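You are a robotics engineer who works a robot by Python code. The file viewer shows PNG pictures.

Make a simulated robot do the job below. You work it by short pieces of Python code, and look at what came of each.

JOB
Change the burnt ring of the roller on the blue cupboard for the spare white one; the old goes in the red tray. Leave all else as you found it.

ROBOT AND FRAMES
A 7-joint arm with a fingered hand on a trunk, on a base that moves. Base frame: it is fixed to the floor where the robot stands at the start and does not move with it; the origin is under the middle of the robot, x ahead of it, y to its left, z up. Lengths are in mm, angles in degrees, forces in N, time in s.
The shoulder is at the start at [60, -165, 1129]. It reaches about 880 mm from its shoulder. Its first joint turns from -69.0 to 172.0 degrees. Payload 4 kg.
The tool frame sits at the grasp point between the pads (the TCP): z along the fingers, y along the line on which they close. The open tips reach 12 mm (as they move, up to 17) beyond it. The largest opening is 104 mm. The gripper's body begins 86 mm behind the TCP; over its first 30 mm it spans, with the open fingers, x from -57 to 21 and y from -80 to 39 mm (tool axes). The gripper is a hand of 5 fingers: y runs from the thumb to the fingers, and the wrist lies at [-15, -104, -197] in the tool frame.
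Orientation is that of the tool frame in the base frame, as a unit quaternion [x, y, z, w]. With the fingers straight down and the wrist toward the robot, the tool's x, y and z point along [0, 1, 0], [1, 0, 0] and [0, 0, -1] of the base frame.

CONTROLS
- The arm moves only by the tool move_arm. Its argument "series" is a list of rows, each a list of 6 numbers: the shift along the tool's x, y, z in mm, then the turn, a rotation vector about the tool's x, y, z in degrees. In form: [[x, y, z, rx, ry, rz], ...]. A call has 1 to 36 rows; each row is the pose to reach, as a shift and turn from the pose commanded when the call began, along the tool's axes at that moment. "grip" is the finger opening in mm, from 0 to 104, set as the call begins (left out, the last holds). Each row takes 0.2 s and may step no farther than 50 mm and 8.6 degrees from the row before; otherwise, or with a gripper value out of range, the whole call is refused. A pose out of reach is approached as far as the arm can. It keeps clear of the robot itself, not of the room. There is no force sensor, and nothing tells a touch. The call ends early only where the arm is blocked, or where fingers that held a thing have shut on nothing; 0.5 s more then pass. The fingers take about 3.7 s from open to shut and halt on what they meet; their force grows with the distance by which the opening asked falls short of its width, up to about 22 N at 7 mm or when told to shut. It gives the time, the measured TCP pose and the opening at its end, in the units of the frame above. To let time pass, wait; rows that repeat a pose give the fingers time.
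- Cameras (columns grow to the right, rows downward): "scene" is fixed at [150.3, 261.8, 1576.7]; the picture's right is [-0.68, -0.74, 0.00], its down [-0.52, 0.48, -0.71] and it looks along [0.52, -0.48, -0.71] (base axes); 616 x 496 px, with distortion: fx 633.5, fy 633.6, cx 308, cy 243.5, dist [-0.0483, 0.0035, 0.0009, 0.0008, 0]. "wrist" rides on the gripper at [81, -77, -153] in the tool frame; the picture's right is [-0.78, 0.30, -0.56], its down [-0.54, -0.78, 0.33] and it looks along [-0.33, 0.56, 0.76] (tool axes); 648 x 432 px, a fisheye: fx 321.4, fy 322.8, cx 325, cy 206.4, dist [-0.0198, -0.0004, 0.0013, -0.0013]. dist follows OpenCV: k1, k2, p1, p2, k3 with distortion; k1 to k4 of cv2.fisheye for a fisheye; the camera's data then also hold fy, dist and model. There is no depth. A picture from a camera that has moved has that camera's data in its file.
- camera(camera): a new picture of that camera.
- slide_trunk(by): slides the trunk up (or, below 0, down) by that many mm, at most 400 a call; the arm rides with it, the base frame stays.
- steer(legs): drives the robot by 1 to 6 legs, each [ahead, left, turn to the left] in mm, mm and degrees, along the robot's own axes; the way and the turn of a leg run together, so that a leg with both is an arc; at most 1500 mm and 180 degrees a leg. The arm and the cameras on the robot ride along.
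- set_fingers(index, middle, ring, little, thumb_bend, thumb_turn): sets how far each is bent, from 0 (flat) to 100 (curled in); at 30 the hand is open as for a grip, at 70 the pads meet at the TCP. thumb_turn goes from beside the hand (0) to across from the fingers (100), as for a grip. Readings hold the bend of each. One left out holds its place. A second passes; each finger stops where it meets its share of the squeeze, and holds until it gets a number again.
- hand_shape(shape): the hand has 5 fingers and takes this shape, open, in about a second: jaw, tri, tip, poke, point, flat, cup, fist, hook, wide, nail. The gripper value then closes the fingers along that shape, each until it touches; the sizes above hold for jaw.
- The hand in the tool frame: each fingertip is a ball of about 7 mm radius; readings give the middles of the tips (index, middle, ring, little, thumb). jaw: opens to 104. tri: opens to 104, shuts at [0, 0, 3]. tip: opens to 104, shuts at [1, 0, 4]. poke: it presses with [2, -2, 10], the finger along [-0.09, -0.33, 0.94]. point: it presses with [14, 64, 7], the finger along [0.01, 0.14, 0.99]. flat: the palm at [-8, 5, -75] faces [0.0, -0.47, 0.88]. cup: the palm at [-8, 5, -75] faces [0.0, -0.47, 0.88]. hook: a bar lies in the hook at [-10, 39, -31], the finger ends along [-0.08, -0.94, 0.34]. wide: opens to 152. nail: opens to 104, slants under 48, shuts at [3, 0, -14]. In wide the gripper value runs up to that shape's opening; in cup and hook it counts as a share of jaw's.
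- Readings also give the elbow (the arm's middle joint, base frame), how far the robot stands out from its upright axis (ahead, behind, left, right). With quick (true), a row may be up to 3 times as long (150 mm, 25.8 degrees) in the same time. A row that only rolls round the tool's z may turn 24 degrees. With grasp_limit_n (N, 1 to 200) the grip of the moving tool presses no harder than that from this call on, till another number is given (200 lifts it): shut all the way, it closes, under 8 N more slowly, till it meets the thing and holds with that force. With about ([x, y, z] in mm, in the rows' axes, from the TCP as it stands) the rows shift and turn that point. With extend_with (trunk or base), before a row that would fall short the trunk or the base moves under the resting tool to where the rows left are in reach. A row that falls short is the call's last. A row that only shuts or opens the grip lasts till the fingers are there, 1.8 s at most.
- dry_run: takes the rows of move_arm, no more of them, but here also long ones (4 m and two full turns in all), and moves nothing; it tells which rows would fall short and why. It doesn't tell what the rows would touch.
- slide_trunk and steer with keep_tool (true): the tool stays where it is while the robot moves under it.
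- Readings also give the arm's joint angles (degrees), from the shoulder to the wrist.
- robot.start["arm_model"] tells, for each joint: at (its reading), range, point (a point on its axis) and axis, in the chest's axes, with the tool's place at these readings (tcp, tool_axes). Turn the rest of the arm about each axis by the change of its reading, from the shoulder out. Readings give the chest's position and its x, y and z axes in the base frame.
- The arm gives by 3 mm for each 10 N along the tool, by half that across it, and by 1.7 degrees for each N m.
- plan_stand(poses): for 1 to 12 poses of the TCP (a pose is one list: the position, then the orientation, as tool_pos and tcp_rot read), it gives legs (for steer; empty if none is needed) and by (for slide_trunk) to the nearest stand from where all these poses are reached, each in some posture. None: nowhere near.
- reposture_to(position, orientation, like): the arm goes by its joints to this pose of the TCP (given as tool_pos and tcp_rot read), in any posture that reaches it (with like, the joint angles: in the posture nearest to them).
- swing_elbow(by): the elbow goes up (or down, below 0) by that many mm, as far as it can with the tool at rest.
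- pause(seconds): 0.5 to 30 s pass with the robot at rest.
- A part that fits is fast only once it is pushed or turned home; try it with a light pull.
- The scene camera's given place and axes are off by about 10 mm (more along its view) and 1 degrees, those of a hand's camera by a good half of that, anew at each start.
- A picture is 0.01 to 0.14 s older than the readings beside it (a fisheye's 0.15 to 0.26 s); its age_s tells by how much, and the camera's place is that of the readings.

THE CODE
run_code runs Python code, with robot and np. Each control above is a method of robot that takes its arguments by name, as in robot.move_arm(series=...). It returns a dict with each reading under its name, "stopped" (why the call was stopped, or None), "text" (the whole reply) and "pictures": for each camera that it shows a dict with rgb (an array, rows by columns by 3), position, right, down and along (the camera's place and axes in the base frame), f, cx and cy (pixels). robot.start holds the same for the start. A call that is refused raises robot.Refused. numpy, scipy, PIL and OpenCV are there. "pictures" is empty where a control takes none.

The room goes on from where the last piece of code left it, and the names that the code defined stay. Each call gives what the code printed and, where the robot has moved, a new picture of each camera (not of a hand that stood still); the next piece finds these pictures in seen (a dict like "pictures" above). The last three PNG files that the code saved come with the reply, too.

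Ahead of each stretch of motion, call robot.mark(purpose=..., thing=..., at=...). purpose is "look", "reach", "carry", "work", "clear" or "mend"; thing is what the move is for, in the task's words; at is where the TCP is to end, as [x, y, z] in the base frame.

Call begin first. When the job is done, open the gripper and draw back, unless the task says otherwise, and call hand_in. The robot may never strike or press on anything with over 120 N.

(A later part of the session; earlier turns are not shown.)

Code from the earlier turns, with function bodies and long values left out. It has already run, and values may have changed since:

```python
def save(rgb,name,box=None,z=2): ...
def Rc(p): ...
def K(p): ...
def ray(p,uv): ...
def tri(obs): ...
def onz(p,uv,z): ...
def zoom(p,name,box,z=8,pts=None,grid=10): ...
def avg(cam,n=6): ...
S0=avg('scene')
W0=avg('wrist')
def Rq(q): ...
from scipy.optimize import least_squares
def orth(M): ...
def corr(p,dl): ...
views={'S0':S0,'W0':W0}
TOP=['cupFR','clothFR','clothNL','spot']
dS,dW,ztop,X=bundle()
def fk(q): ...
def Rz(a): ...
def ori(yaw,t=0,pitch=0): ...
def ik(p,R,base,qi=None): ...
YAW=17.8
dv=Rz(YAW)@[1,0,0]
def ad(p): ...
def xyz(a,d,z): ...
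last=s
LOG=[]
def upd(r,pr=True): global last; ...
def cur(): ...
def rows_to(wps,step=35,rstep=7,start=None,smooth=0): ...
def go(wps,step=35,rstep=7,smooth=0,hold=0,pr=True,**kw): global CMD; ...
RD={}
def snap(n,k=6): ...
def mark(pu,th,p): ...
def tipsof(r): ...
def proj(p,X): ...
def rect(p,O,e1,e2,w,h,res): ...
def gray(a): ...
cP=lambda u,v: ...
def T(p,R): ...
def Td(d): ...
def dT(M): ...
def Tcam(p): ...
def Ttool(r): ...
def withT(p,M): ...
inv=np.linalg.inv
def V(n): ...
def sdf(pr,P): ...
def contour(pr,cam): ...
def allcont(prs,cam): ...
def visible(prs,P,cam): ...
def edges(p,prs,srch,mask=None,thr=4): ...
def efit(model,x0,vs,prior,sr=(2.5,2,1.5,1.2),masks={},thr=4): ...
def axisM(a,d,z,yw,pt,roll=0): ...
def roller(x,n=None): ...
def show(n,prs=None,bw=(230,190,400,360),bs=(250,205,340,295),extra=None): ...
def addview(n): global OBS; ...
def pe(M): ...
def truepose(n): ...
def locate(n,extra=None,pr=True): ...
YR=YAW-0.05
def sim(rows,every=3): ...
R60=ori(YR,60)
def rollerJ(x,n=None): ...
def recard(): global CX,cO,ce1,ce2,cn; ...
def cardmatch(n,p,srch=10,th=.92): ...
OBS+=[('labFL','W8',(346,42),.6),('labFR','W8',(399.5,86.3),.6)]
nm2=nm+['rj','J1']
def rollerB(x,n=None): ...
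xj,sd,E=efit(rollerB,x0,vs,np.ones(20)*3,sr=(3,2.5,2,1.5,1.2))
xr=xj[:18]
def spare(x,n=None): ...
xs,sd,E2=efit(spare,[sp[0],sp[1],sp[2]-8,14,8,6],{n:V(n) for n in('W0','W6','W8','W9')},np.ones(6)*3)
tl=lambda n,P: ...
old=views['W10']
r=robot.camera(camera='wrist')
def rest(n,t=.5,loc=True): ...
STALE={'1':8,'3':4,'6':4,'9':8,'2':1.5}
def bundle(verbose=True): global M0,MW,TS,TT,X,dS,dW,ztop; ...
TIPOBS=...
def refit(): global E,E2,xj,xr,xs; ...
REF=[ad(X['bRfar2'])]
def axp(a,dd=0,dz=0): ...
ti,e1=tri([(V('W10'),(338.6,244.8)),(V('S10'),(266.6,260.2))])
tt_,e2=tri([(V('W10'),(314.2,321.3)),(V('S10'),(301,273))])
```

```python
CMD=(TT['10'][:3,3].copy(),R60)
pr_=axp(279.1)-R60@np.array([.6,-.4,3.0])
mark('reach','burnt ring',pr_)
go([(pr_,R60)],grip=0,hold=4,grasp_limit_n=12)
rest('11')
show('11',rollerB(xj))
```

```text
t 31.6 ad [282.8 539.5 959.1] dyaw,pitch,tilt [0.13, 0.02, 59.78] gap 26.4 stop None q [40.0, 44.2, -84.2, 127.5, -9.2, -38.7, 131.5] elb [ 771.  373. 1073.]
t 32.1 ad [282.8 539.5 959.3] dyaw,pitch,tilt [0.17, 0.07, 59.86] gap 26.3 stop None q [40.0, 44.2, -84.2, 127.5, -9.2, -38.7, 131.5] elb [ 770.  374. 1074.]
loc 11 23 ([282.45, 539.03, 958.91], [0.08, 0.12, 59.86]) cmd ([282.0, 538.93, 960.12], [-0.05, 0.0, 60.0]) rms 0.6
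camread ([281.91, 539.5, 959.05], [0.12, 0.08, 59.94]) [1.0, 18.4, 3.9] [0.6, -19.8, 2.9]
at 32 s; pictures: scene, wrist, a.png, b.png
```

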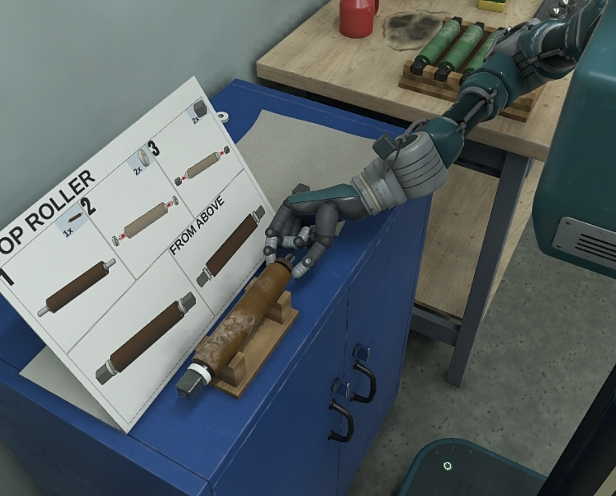

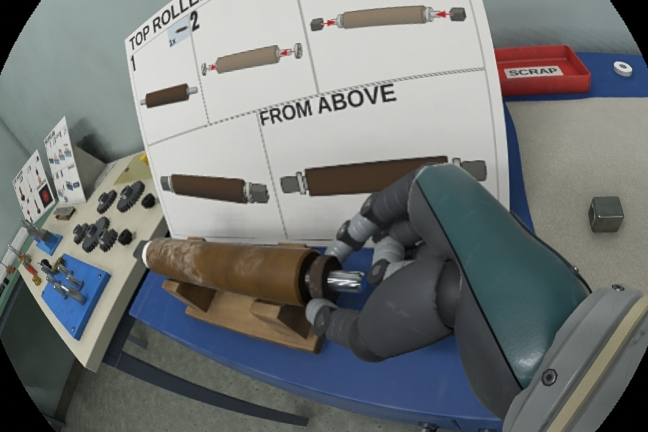

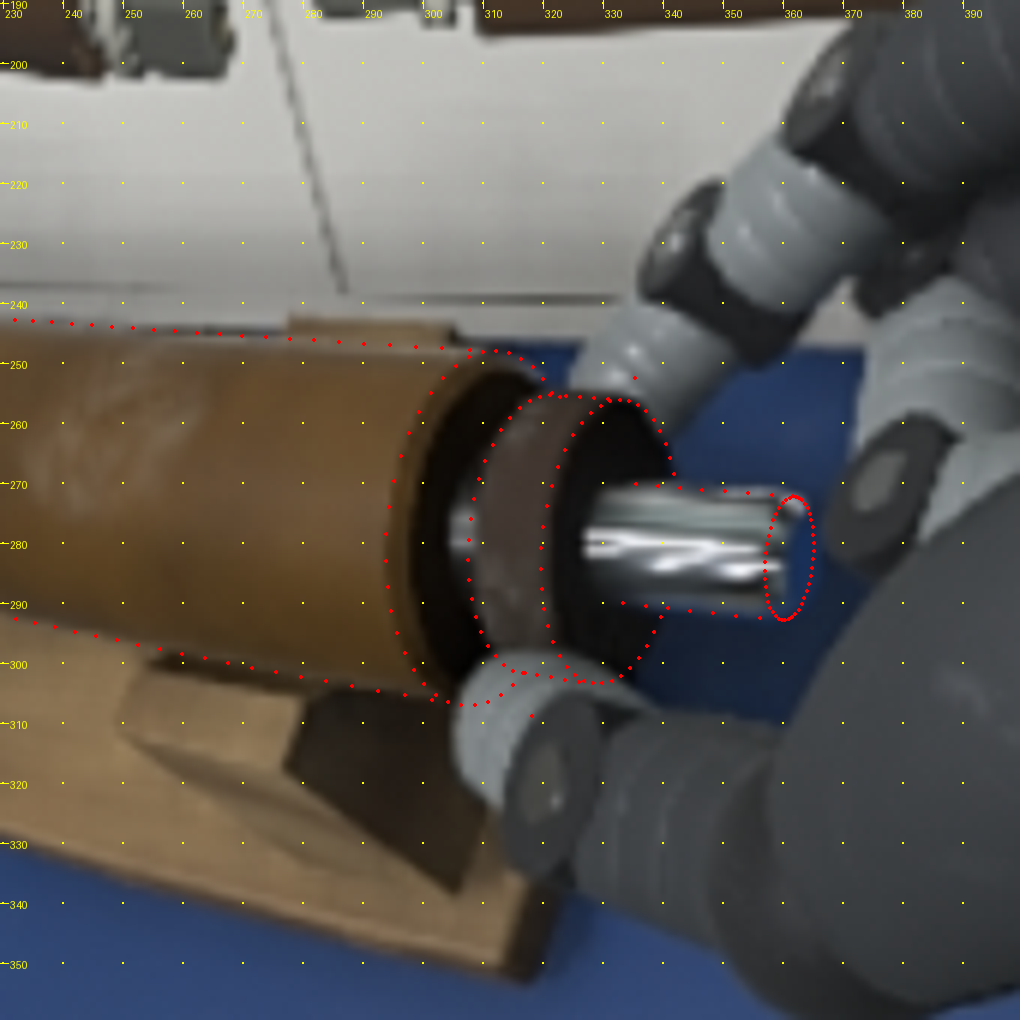

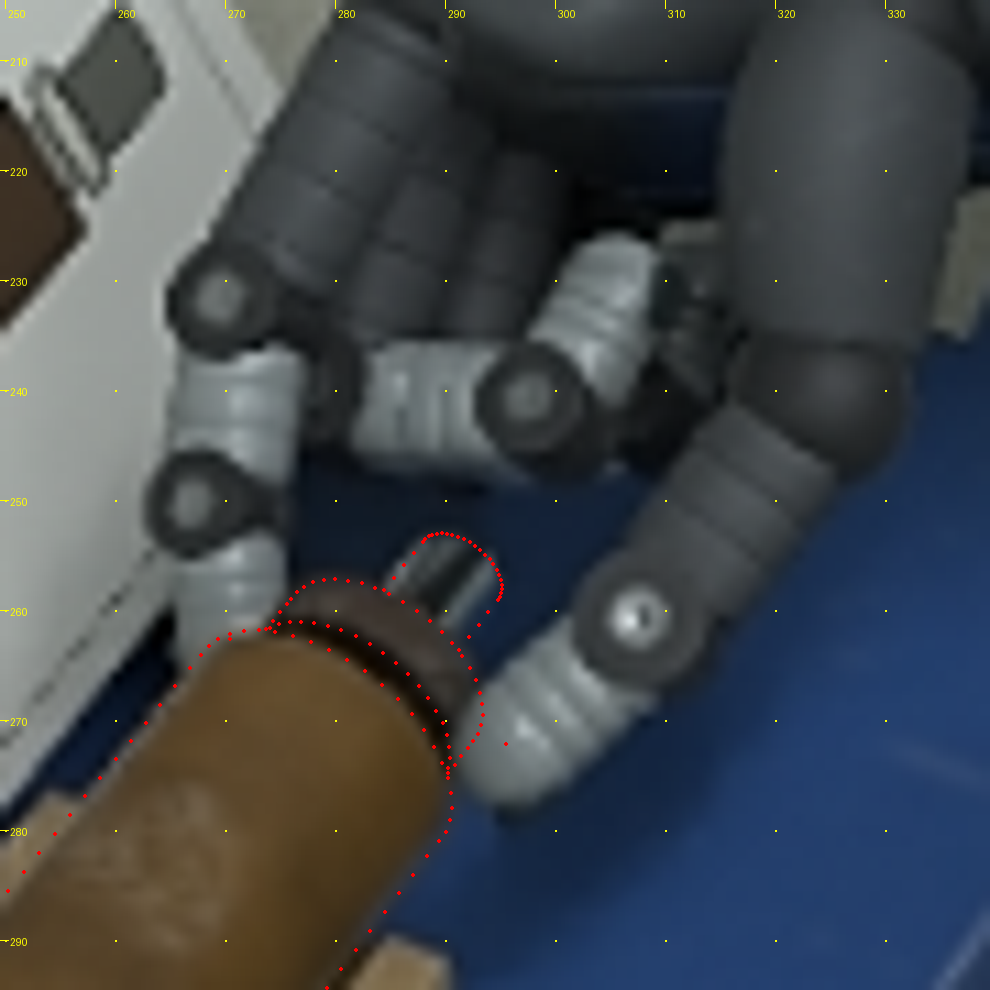

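```python
ua=(axp(300)-axp(280))/20
p=CMD[0]+ua*36+[0,0,.6]
mark('work','burnt ring',p)
go([(p,CMD[1])],step=6)
rest('12')
show('12',None)
```

```text
t 34.1 ad [316.4 540.8 960.9] dyaw,pitch,tilt [0.09, -0.06, 59.84] gap 23.6 stop None q [39.7, 50.8, -83.4, 129.1, -9.5, -33.6, 132.7] elb [ 800.  359. 1098.]
t 34.6 ad [316.5 540.7 960.8] dyaw,pitch,tilt [0.09, -0.06, 59.84] gap 23.6 stop None q [39.7, 50.9, -83.5, 129.1, -9.5, -33.7, 132.7] elb [ 800.  359. 1098.]
loc 12 25 ([316.97, 539.77, 960.2], [0.09, 0.01, 59.91]) cmd ([318.0, 538.88, 960.72], [-0.05, 0.0, 60.0]) rms 0.44
camread ([316.25, 539.77, 959.83], [0.16, 0.02, 59.94]) [2.1, 16.9, 4.3] [2.6, -18.2, 2.1]
at 35 s; pictures: scene, wrist, a.png, b.png
```

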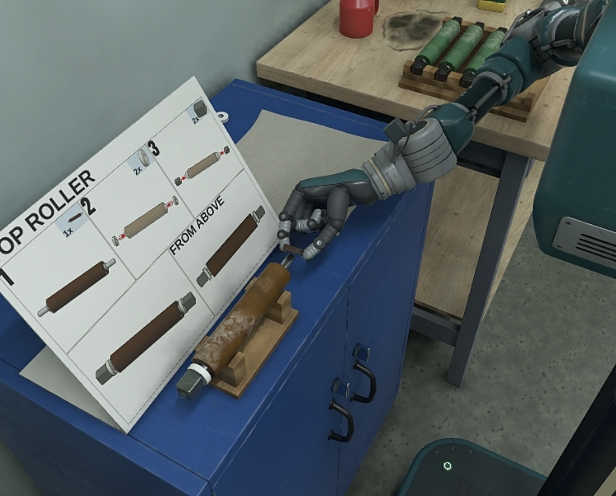

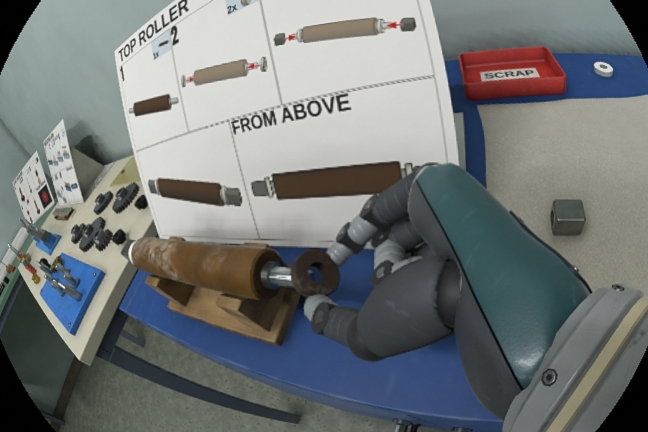

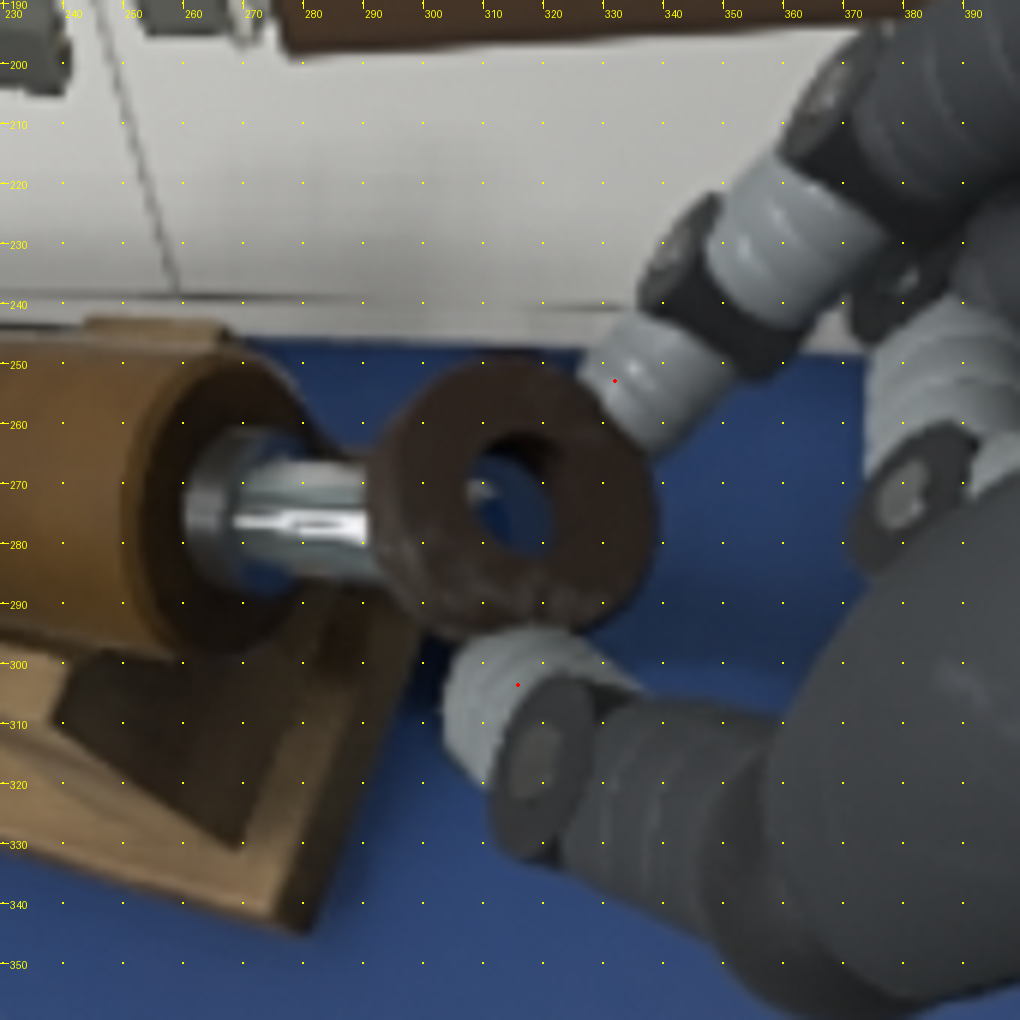

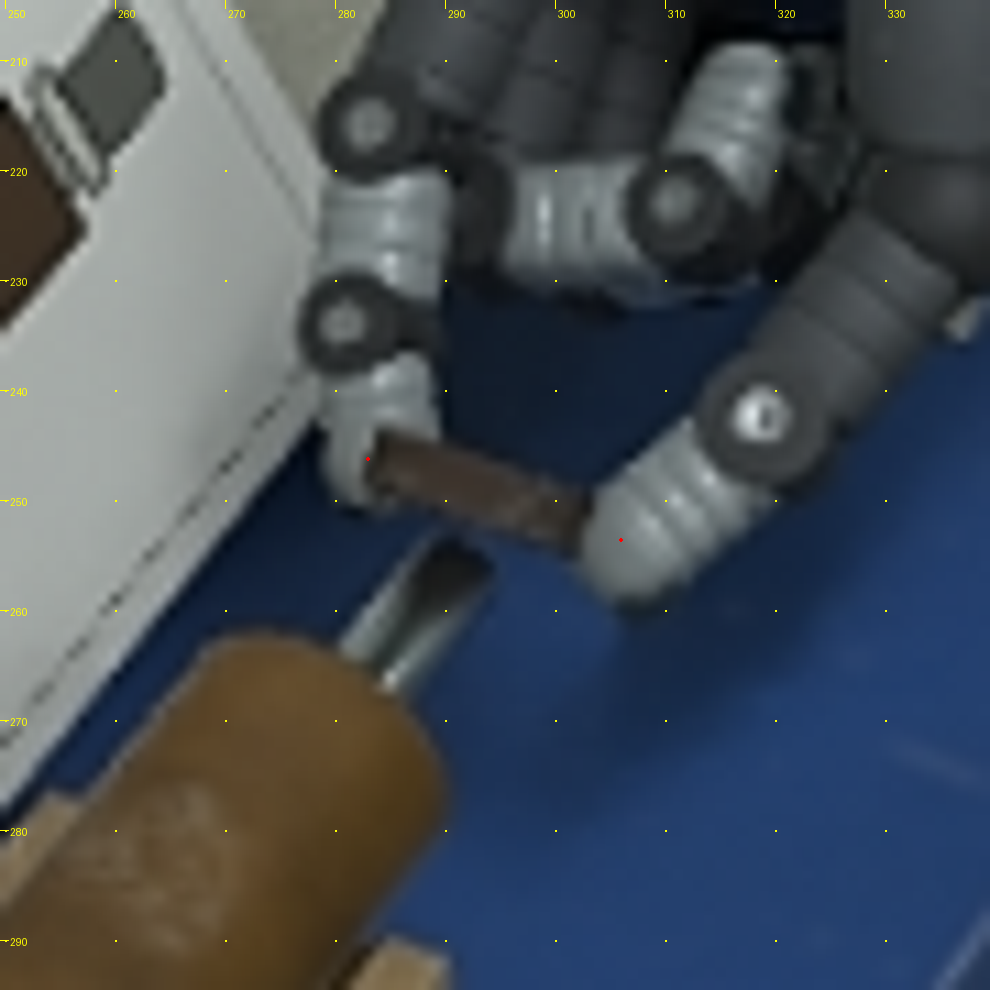

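```python
def ringm(x,n=None): return [dict(kind='cyl',M=axisM(x[0],x[1],x[2],x[3],x[4]),r=x[5],z0=-x[6]/2,z1=x[6]/2,hole=x[7])]
c,e=tri([(V('W12'),(315,273)),(V('S12'),(293,249.5))]);print(ad(c),e)
mk={'W12':[[(300,297),(312,292),(330,293),(340,310),(300,320)]],'S12':[[(301,249),(312,240),(315,262),(301,262)]]}
xb,sd,Eb=efit(ringm,np.r_[ad(c),0,40,14,7.5,6],{n:V(n) for n in('W12','S12')},np.array([3,3,3,15,15,.3,.4,.4]),sr=(3,3,2,1.5,1.2),masks=mk,thr=2.5)
print(xb.round(2).tolist(),sd.round(2).tolist());print('tips',[ad(t) for t in tipsof(RD['12'])[[0,4]]],tl('12',xyz(*xb[:3])))
print('before',tl('11',axp(279)))
show('12',ringm(xb),bw=(270,230,360,320),bs=(270,225,320,275))
```

```text
[308.4 539.9 965.9] [0.2, 0.2]
[308.94, 539.25, 966.2, 4.89, 40.16, 14.1, 7.68, 6.25] [0.06, 0.08, 0.09, 0.59, 0.45, 0.06, 0.14, 0.07]
tips [array([311.7, 557.6, 960.5]), array([313.4, 522.5, 962. ])] [ 9.2 -0.5  3.9]
before [ 1.9 -0.5  2.9]
at 35 s; pictures: a.png, b.png
```

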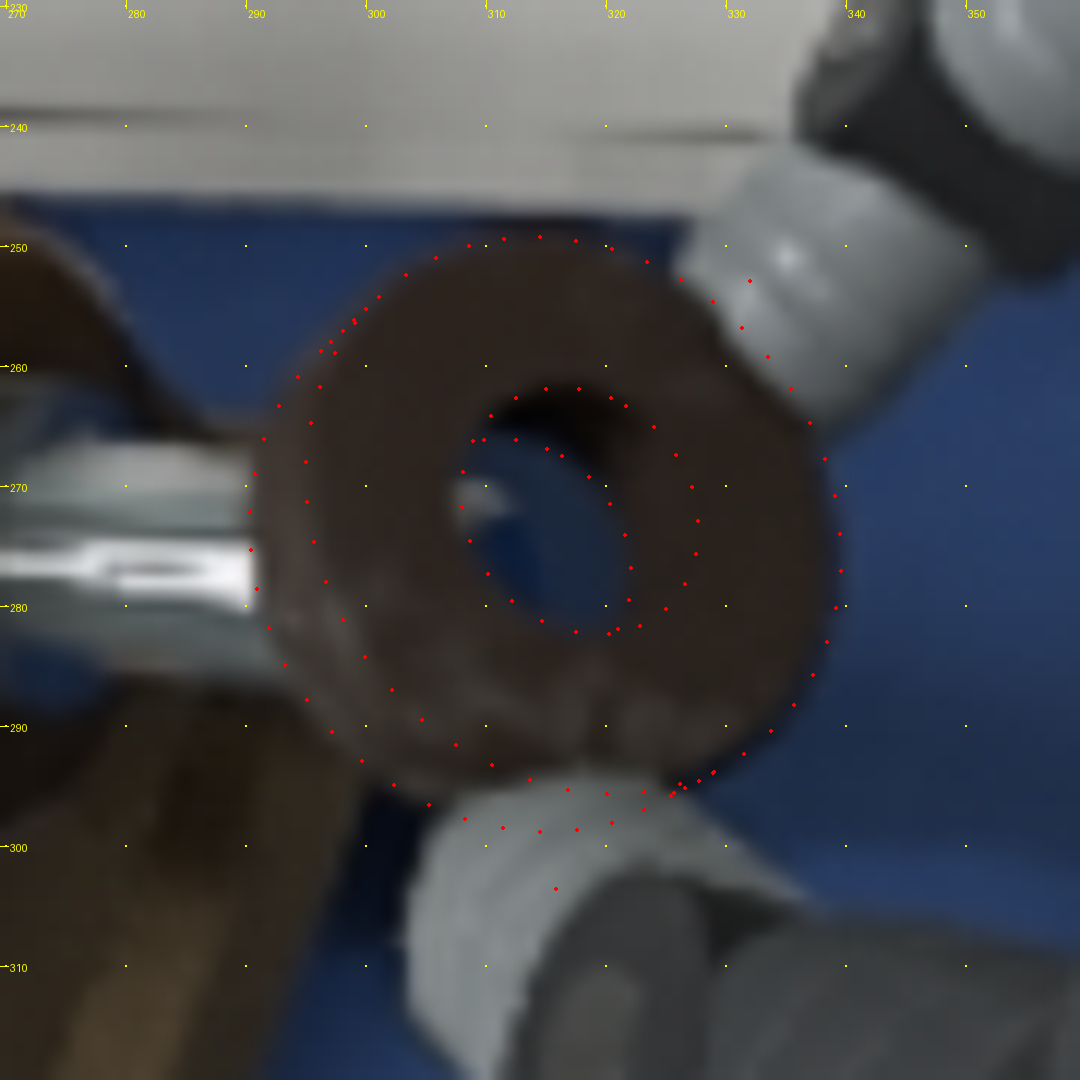

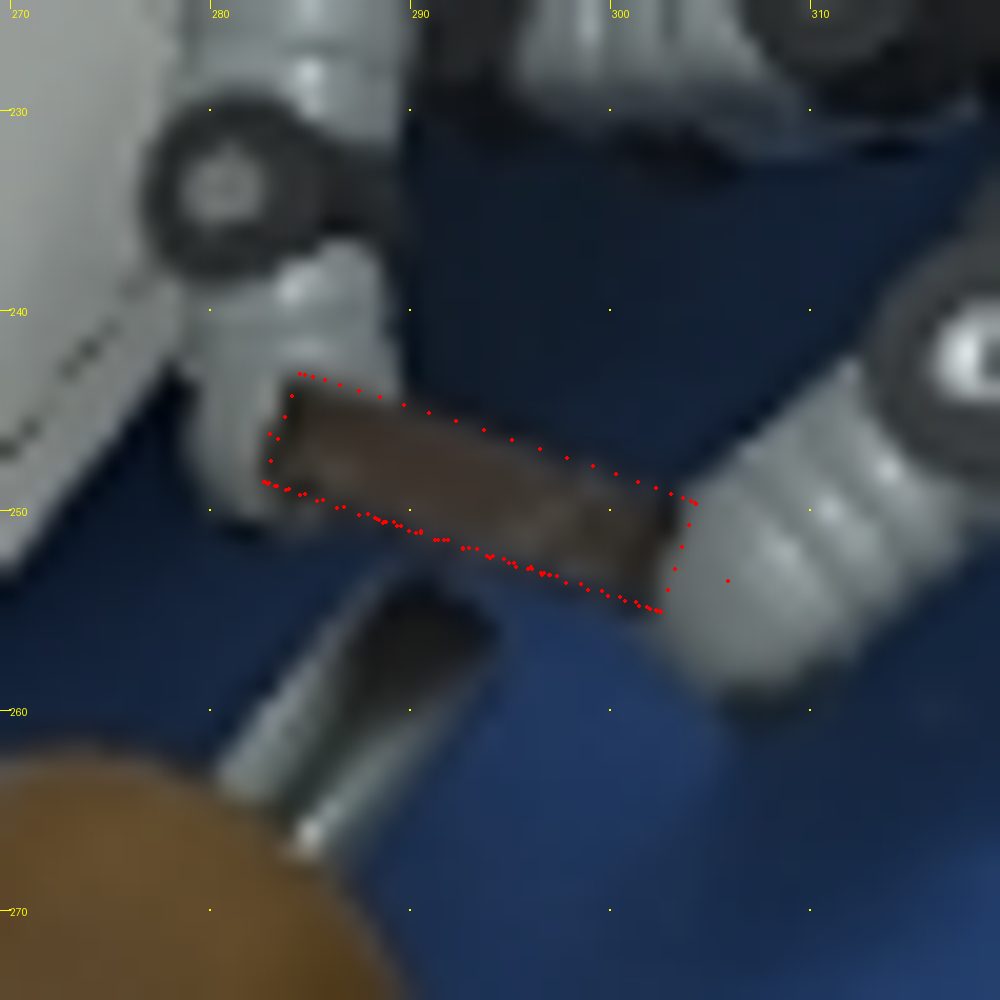

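```python
def rollerC(x,n=None):
    g=dict(zip(nm2,xj));M=axisM(280+x[0],g['d']+x[1],g['z']+x[2],g['yaw']+x[3],g['pitch']+x[4])
    return [dict(kind='cyl',M=M,r=g['rb'],z0=g['b0']-280,z1=g['b1']-280,n=50),
     dict(kind='cyl',M=M,r=g['rrL'],z0=g['L0']-280,z1=g['L1']-280),
     dict(kind='box',M=M,r=g['hb'],z0=g['BL']-280,z1=g['L0']-280,n=8),
     dict(kind='cyl',M=M,r=x[5],z0=g['b1']-280,z1=x[6]-280),
     dict(kind='cyl',M=M,r=5.95,z0=x[6]-280,z1=g['J1']-280,n=8)]
xc,sd,Ec=efit(lambda x,n:rollerC(x)+[dict(ringm(xb)[0],occ=1)],[0,0,0,0,0,9,274.5],{n:V(n) for n in('W12','S12')},np.ones(7)*2);print(xc.round(2).tolist())
HP=np.array([(x,y,z,9) for x in(12,-10,-30,-48) for y,z in((40,-35),(35,-85),(0,-35),(-20,-110),(-60,-110))]+[(0,28,3,7),(0,-28,3,8),(0,38,-15,8),(0,-42,-18,9),(5,-55,-55,14),(9,0,4,15),(81,-77,-153,28),(50,-90,-175,20),(-15,-104,-197,55),(-15,-70,-150,45)],float)
def segd(P,O,e1,e2,w,h):
    L=P-O;u=np.clip(L@e1,0,w);v=np.clip(L@e2,0,h);return np.linalg.norm(L-u[:,None]*e1-v[:,None]*e2,axis=1)
def clear(rows):
    e1=X['cardBR']-X['cardBL'];w=np.linalg.norm(e1);e2=X['cardTR']-X['cardBR'];h=np.linalg.norm(e2);out=[]
    for r in rows:
        M=T(*CMD)@Td(np.array(r));P=HP[:,:3]@M[:3,:3].T+M[:3,3]
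        out.append([(segd(P,X['cardBL'],e1/w,e2/h,w,h)-HP[:,3]).min(),(925-P@dv-HP[:,3]).min(),(P[:,2]-HP[:,3]).min()-900,(np.linalg.norm(P-xyz(470,620,911),axis=1)-HP[:,3]-18).min()])
    for k,o in zip(('card','wall','top','block'),np.array(out).T): print(k,o.round().astype(int).tolist())
Rt=ori(YAW+40,10)
wp=[(xyz(380,538,980),ori(YR,58),25),(xyz(450,590,1005),ori(YAW+8,48)),(xyz(480,730,1005),ori(YAW+26,26)),(xyz(464,846,970),Rt),(xyz(464,850,935),Rt,20),(xyz(464,850,917),Rt,9)]
rows=rows_to(wp,smooth=1);clear(rows);sim(rows);print(robot.dry_run(series=rows)['text'])
print([ad(onz(V('W9'),u,926)).round() for u in[(462,55),(548,47),(569,77),(468,85)]])
```

```text
[-0.28, 0.25, -0.05, 0.11, -0.04, 9.08, 275.06]
card [27, 36, 49, 49, 49, 53, 54, 56, 69, 87, 100, 80, 67, 63, 67, 70, 71, 73]
wall [337, 338, 334, 319, 296, 269, 233, 195, 157, 121, 87, 55, 26, 7, 1, 0, -1, -1]
top [33, 40, 48, 60, 72, 83, 90, 92, 91, 88, 80, 70, 58, 44, 28, 14, 5, 0]
block [56, 54, 44, 37, 44, 62, 66, 66, 78, 97, 117, 141, 165, 178, 180, 176, 173, 171]
0 [ 40.  54. -83. 130.  -9. -32. 133.] elb [ 811.  351. 1104.] wr [ 505.  435. 1053.]
3 [ 54.  67. -90. 132.   7. -22. 124.] elb [ 852.  333. 1178.] wr [ 571.  458. 1090.]
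6 [ 108.   59. -136.  118.   59.   -5.   81.] elb [ 832.  392. 1312.] wr [ 616.  558. 1142.]
9 [ 123.   19. -170.   93.   61.   25.   94.] elb [ 658.  489. 1428.] wr [ 607.  679. 1174.]
12 [ 112.    5. -176.   66.   52.   35.  101.] elb [ 577.  532. 1374.] wr [ 571.  775. 1165.]
15 [ 102.    3. -178.   53.   50.   37.  102.] elb [ 563.  546. 1318.] wr [ 563.  802. 1124.]
17 [ 100.    3. -177.   51.   50.   37.  102.] elb [ 563.  548. 1305.] wr [ 563.  802. 1110.]
every row is in reach
fingertips at the last pose, as now bent (base frame): [[960.0, -165.0, 913.0], [966.0, -192.0, 973.0], [980.0, -204.0, 976.0], [990.0, -211.0, 979.0], [941.0, -194.0, 915.0]]
[array([384., 883., 926.]), array([511., 891., 926.]), array([514., 805., 926.]), array([388., 798., 926.])]
at 35 s; pictures: scene, wrist
```

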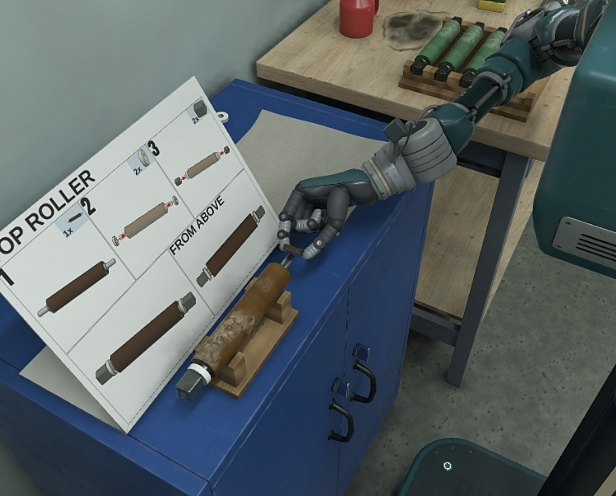

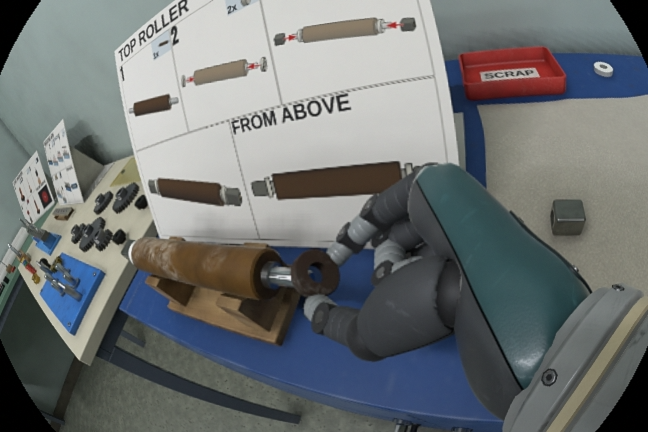

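```python
Rt=ori(YAW+27,2)
wp=[(xyz(365,538,975),ori(YR,50),25),(xyz(445,580,995),ori(YAW+5,26)),(xyz(482,720,1000),ori(YAW+20,10)),(xyz(468,843,968),Rt),(xyz(467,847,935),Rt,20),(xyz(467,847,918),Rt,9)]
rows=rows_to(wp,smooth=1);clear(rows);sim(rows);print(robot.dry_run(series=rows)['text'])
```

```text
card [28, 39, 47, 45, 47, 53, 53, 53, 64, 82, 76, 51, 31, 25, 29, 32, 35, 37]
wall [337, 336, 330, 318, 305, 286, 255, 219, 183, 148, 113, 79, 46, 22, 13, 11, 11, 11]
top [35, 46, 58, 71, 76, 79, 81, 81, 82, 81, 75, 67, 57, 45, 29, 14, 5, -1]
block [58, 57, 47, 47, 55, 62, 56, 57, 65, 82, 102, 126, 149, 166, 167, 161, 158, 156]
0 [ 43.  54. -85. 131.  -6. -35. 131.] elb [ 810.  358. 1109.] wr [ 502.  434. 1059.]
3 [ 64.  62. -94. 136.  19. -42. 111.] elb [ 838.  369. 1188.] wr [ 535.  456. 1126.]
6 [  82.   61. -100.  128.   45.  -46.   83.] elb [ 836.  389. 1239.] wr [ 551.  522. 1173.]
9 [  91.   51. -105.  106.   66.  -42.   51.] elb [ 800.  439. 1266.] wr [ 555.  631. 1190.]
12 [  89.   36. -105.   81.   79.  -39.   27.] elb [ 735.  494. 1259.] wr [ 536.  730. 1172.]
15 [  84.   30. -105.   67.   83.  -35.   17.] elb [ 699.  512. 1232.] wr [ 528.  764. 1131.]
17 [  83.   29. -105.   66.   83.  -34.   17.] elb [ 696.  513. 1223.] wr [ 528.  764. 1116.]
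every row is in reach
fingertips at the last pose, as now bent (base frame): [[961.0, -171.0, 913.0], [955.0, -193.0, 976.0], [966.0, -207.0, 981.0], [974.0, -216.0, 986.0], [936.0, -195.0, 915.0]]
at 35 s; pictures: scene, wrist
```

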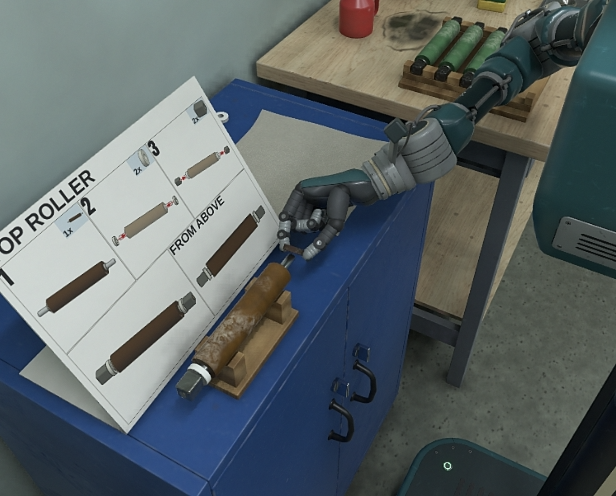

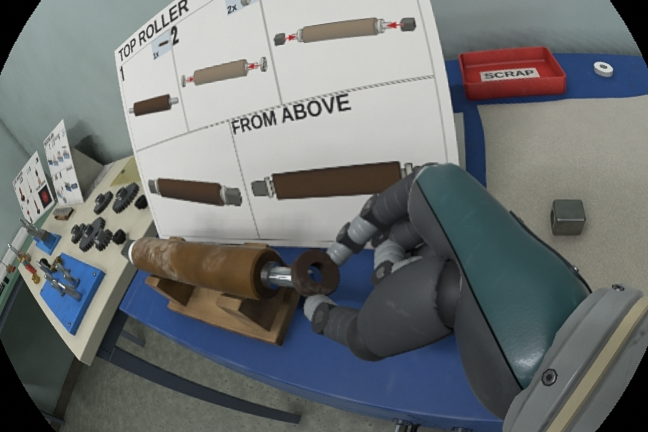

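```python
CMD=(TT['12'][:3,3].copy(),TT['12'][:3,:3].copy())
mark('carry','burnt ring',wp[-1][0])
go(wp,smooth=1)
rest('13',loc=False)
zoom(views['W13'],'a.png',(230,190,400,360),6)
```

```text
t 36.8 ad [461.7 649.1 995.8] dyaw,pitch,tilt [12.28, -0.51, 18.5] gap 0.0 stop stopped in row 9: the held thing left the tool; the commanded pose is now the measured one q [85.2, 58.1, -101.4, 120.6, 52.4, -44.0, 71.5] elb [ 830.  403. 1248.]
clock: 36.8
tool_pos: [759.2, -241.2, 995.8]
tcp_rot: [0.492, 0.855, 0.084, -0.137]
finger_gap: 0.0
shape: tip
bend: [68.0, 93.0, 95.0, 96.0, 71.0, 100.0]
fingertips: [[0.9, 8.2, 4.0], [-8.9, -3.8, -48.4], [-24.9, -7.2, -55.8], [-36.5, -9.6, -61.8], [-0.2, -6.6, 3.1]]
joint angles: [85.2, 58.1, -101.4, 120.6, 52.4, -44.0, 71.5]
elbow: [637.8, -666.6, 1247.5]
joints allow a turn about the tool's z of: [120.0, -20.0]
trunk travel left (down, up): [-763.0, 147.0]
robot x, y, heading: [260.0, -322.1, 17.4]
stands out: [551.0, 240.0, 240.0, 516.0]
chest position: [263.1, -321.8, 1267.8]
chest axes: [[0.953, 0.3028, -0.0019], [-0.3028, 0.953, 0.003], [0.0027, -0.0022, 1.0]]
stopped in row 9: the held thing left the tool; the commanded pose is now the measured one
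t 37.3 ad [461.4 649.6 995.4] dyaw,pitch,tilt [12.28, -0.51, 18.5] gap 0.0 stop None q [85.1, 58.0, -101.3, 120.6, 52.2, -44.0, 71.7] elb [ 828.  403. 1245.]
camread ([460.7, 650.0, 994.29], [12.29, -0.56, 18.5]) [1.5, 4.7, 4.4] [-0.3, -5.7, 1.2]
at 37 s; pictures: scene, wrist, a.png
```

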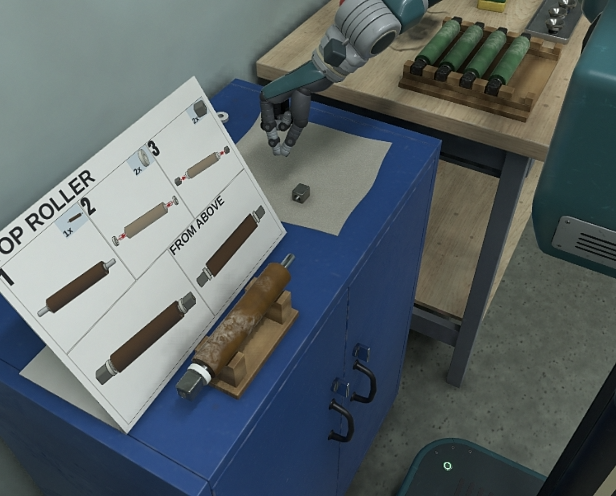

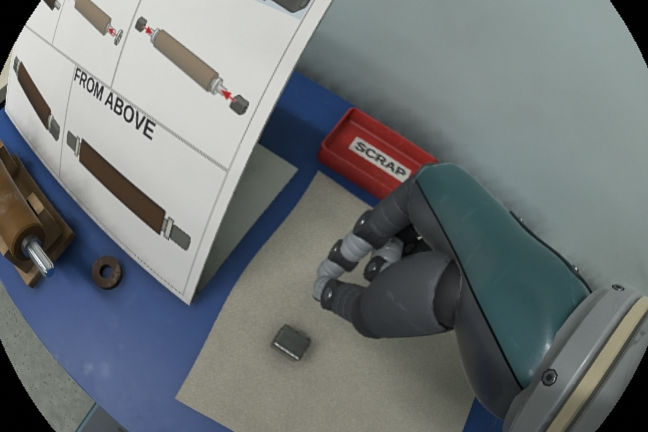

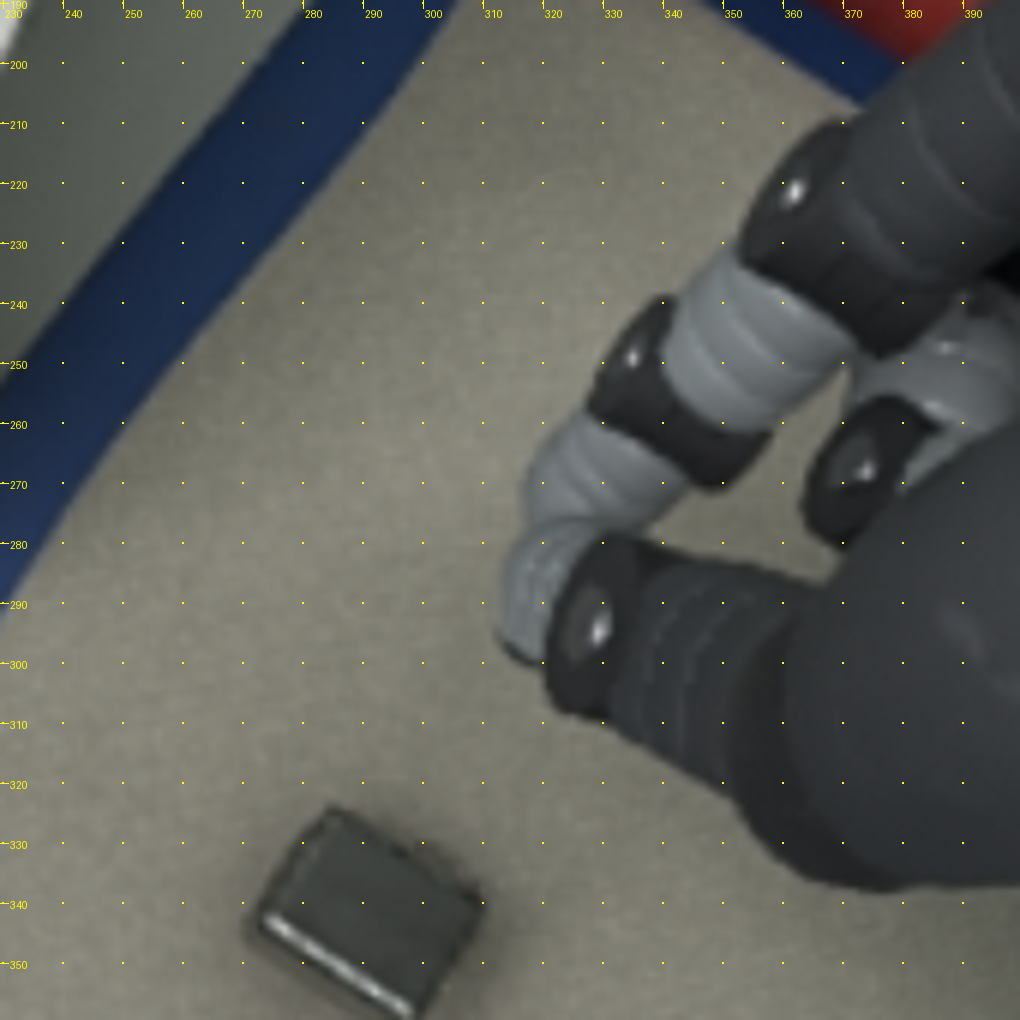

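```python
for r in LOG[-6:]: print(r['clock'],r['finger_gap'],r['fingertips'][0],r['fingertips'][4],r['bend'])
locate('13')
c=ad(onz(V('W13'),(106,272),908));print(c)
xo,sd,Eo=efit(spare,[c[0],c[1],900.2,14,7.5,6],{'W13':V('W13')},np.array([3,3,.1,.3,.5,.4]));print(xo.round(2).tolist(),sd.round(2).tolist())
zoom(views['W13'],'a.png',(0,200,210,340),5,Eo['W13'][4])
print(proj(V('S13'),xyz(*xo[:3])))
zoom(views['S13'],'b.png',(230,220,330,320),10)
print('cradle',[ad(onz(V('W13'),u,z)) for u,z in[((74,234),900),((30,289),900)]],ad(X['cardBR']),ad(X['cardBL']))
```

```text
31.6 26.4 [1.0, 18.4, 3.9] [0.6, -19.8, 2.9] [61.0, 96.0, 98.0, 99.0, 60.0, 100.0]
32.1 26.3 [1.0, 18.4, 3.9] [0.6, -19.8, 2.9] [61.0, 99.0, 100.0, 100.0, 60.0, 100.0]
34.1 23.6 [2.1, 16.9, 4.3] [2.6, -18.2, 2.1] [62.0, 100.0, 100.0, 100.0, 61.0, 100.0]
34.6 23.6 [2.1, 16.9, 4.3] [2.6, -18.2, 2.1] [62.0, 100.0, 100.0, 100.0, 61.0, 100.0]
36.8 0.0 [0.9, 8.2, 4.0] [-0.2, -6.6, 3.1] [68.0, 93.0, 95.0, 96.0, 71.0, 100.0]
37.3 0.0 [1.5, 4.7, 4.4] [-0.3, -5.7, 1.2] [69.0, 95.0, 97.0, 99.0, 70.0, 100.0]
loc 13 25 ([462.0, 649.77, 994.86], [12.28, -0.55, 18.53]) cmd ([461.74, 649.12, 995.8], [12.28, -0.51, 18.5]) rms 0.44
[312.1 571.1 908. ]
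[310.65, 571.25, 900.2, 14.3, 7.33, 6.08] [0.12, 0.06, 0.1, 0.06, 0.24, 0.07]
[[276.  272.6]]
cradle [array([254.7, 572.8, 900. ]), array([256.5, 501.5, 900. ])] [386.6 598.3 904.1] [  7.  590.4 904.4]
at 37 s; pictures: a.png, b.png
```

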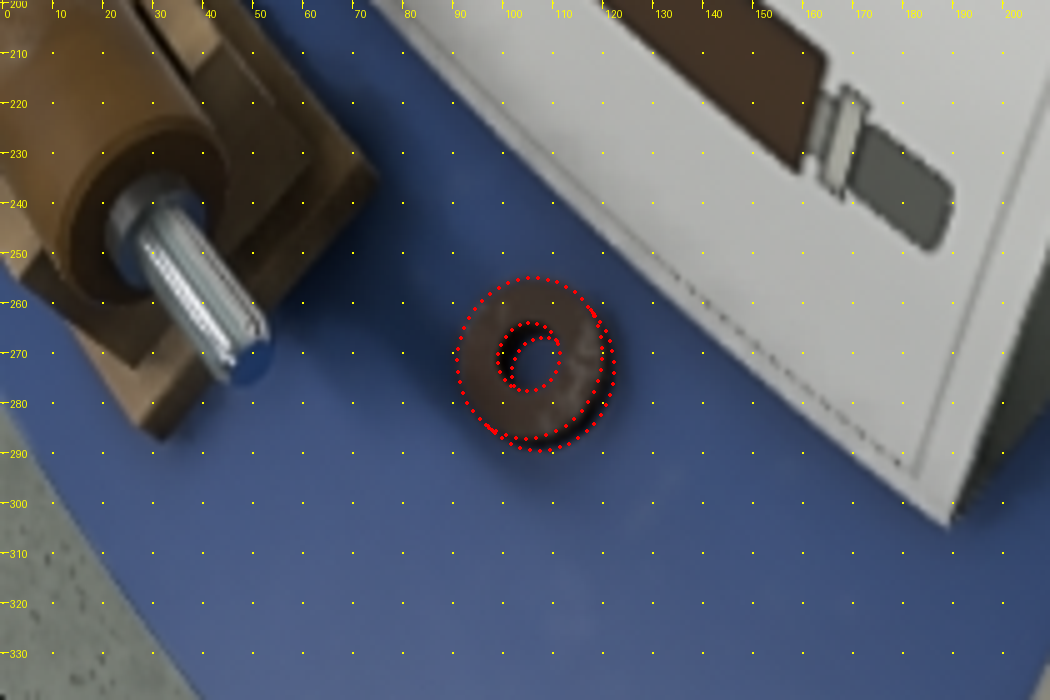

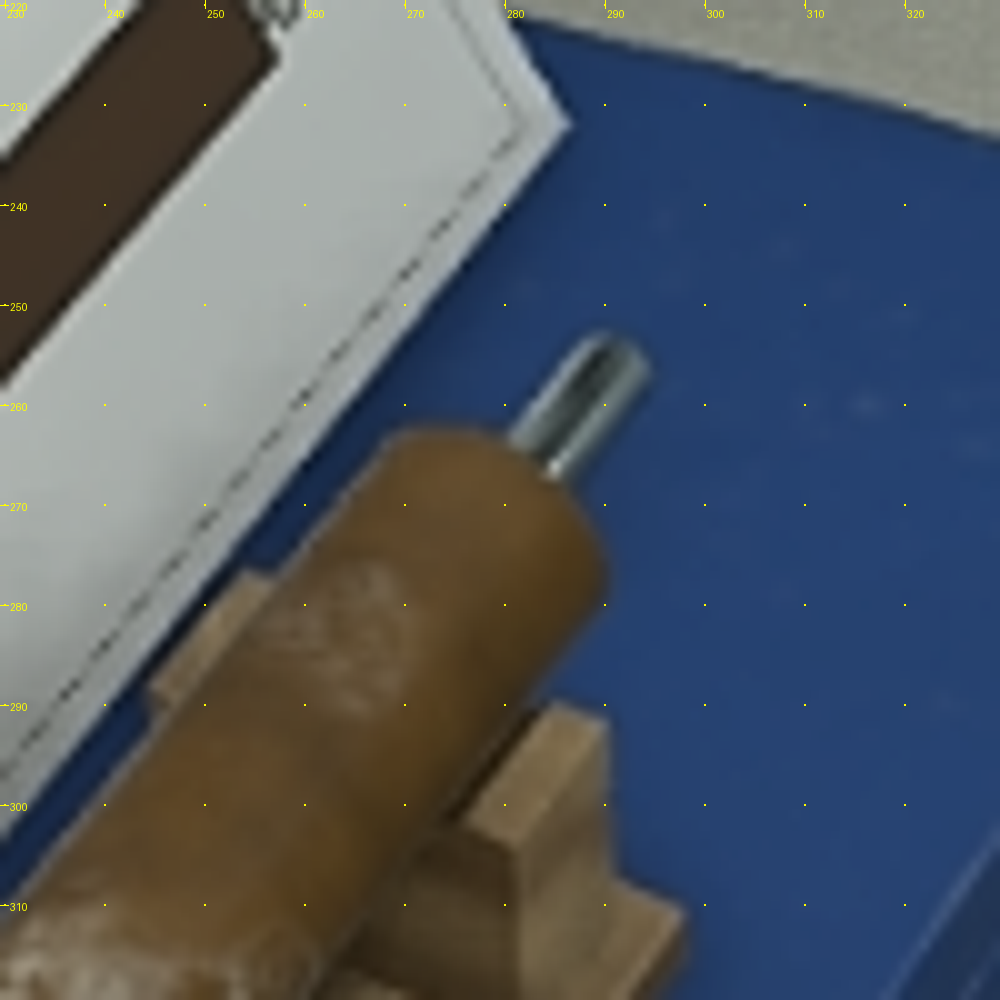

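```python
def onx(n,c,uv,x):
    o,d=ray(V(c+n),uv);Mi=inv(TT[n]);o=(Mi@np.r_[o,1])[:3];d=Mi[:3,:3]@d;return o+d*(x-o[0])/d[0]
for k,uv,x in [('iPIP',(267.5,228.6),14),('iDIP',(263.5,247),10),('mDIP',(292,243),-2),('mPIP',(275,238),-4),('rDIP',(296,246),-20),('lDIP',(304,247),-34),('tIP',(312,261),9),('tMCP',(327,240),3)]: print(k,onx('10','S',uv,x))
for k,a,b in [('iPIP',(267.5,228.6),(370,196)),('iDIP',(263.5,247),(346,220.5)),('mDIP',(292,243),(370,266)),('tIP',(312,261),(316.5,331.5))]:
    P,e=tri([(V('S10'),a),(V('W10'),b)]);print(k,tl('10',P),e)
zoom(views['S10'],'a.png',(245,110,450,290),5)
zoom(views['S13'],'b.png',(245,20,380,170),7)
```

```text
iPIP [ 14.   38.3 -34.2]
iDIP [10.  33.7 -9.7]
mDIP [ -2.    3.9 -31. ]
mPIP [ -4.   30.4 -29.2]
rDIP [-20.    4.  -32.4]
lDIP [-34.   -1.9 -37.7]
tIP [  9.  -36.7 -16.7]
tMCP [  3.  -41.2 -51. ]
iPIP [ 12.4  39.  -34.5] [0.0, 0.0]
iDIP [ 8.6 34.1 -9.8] [0.2, 0.2]
mDIP [ -1.9   3.4 -30.9] [0.4, 0.4]
tIP [  8.3 -36.7 -16.7] [0.3, 0.3]
at 37 s; pictures: a.png, b.png
```

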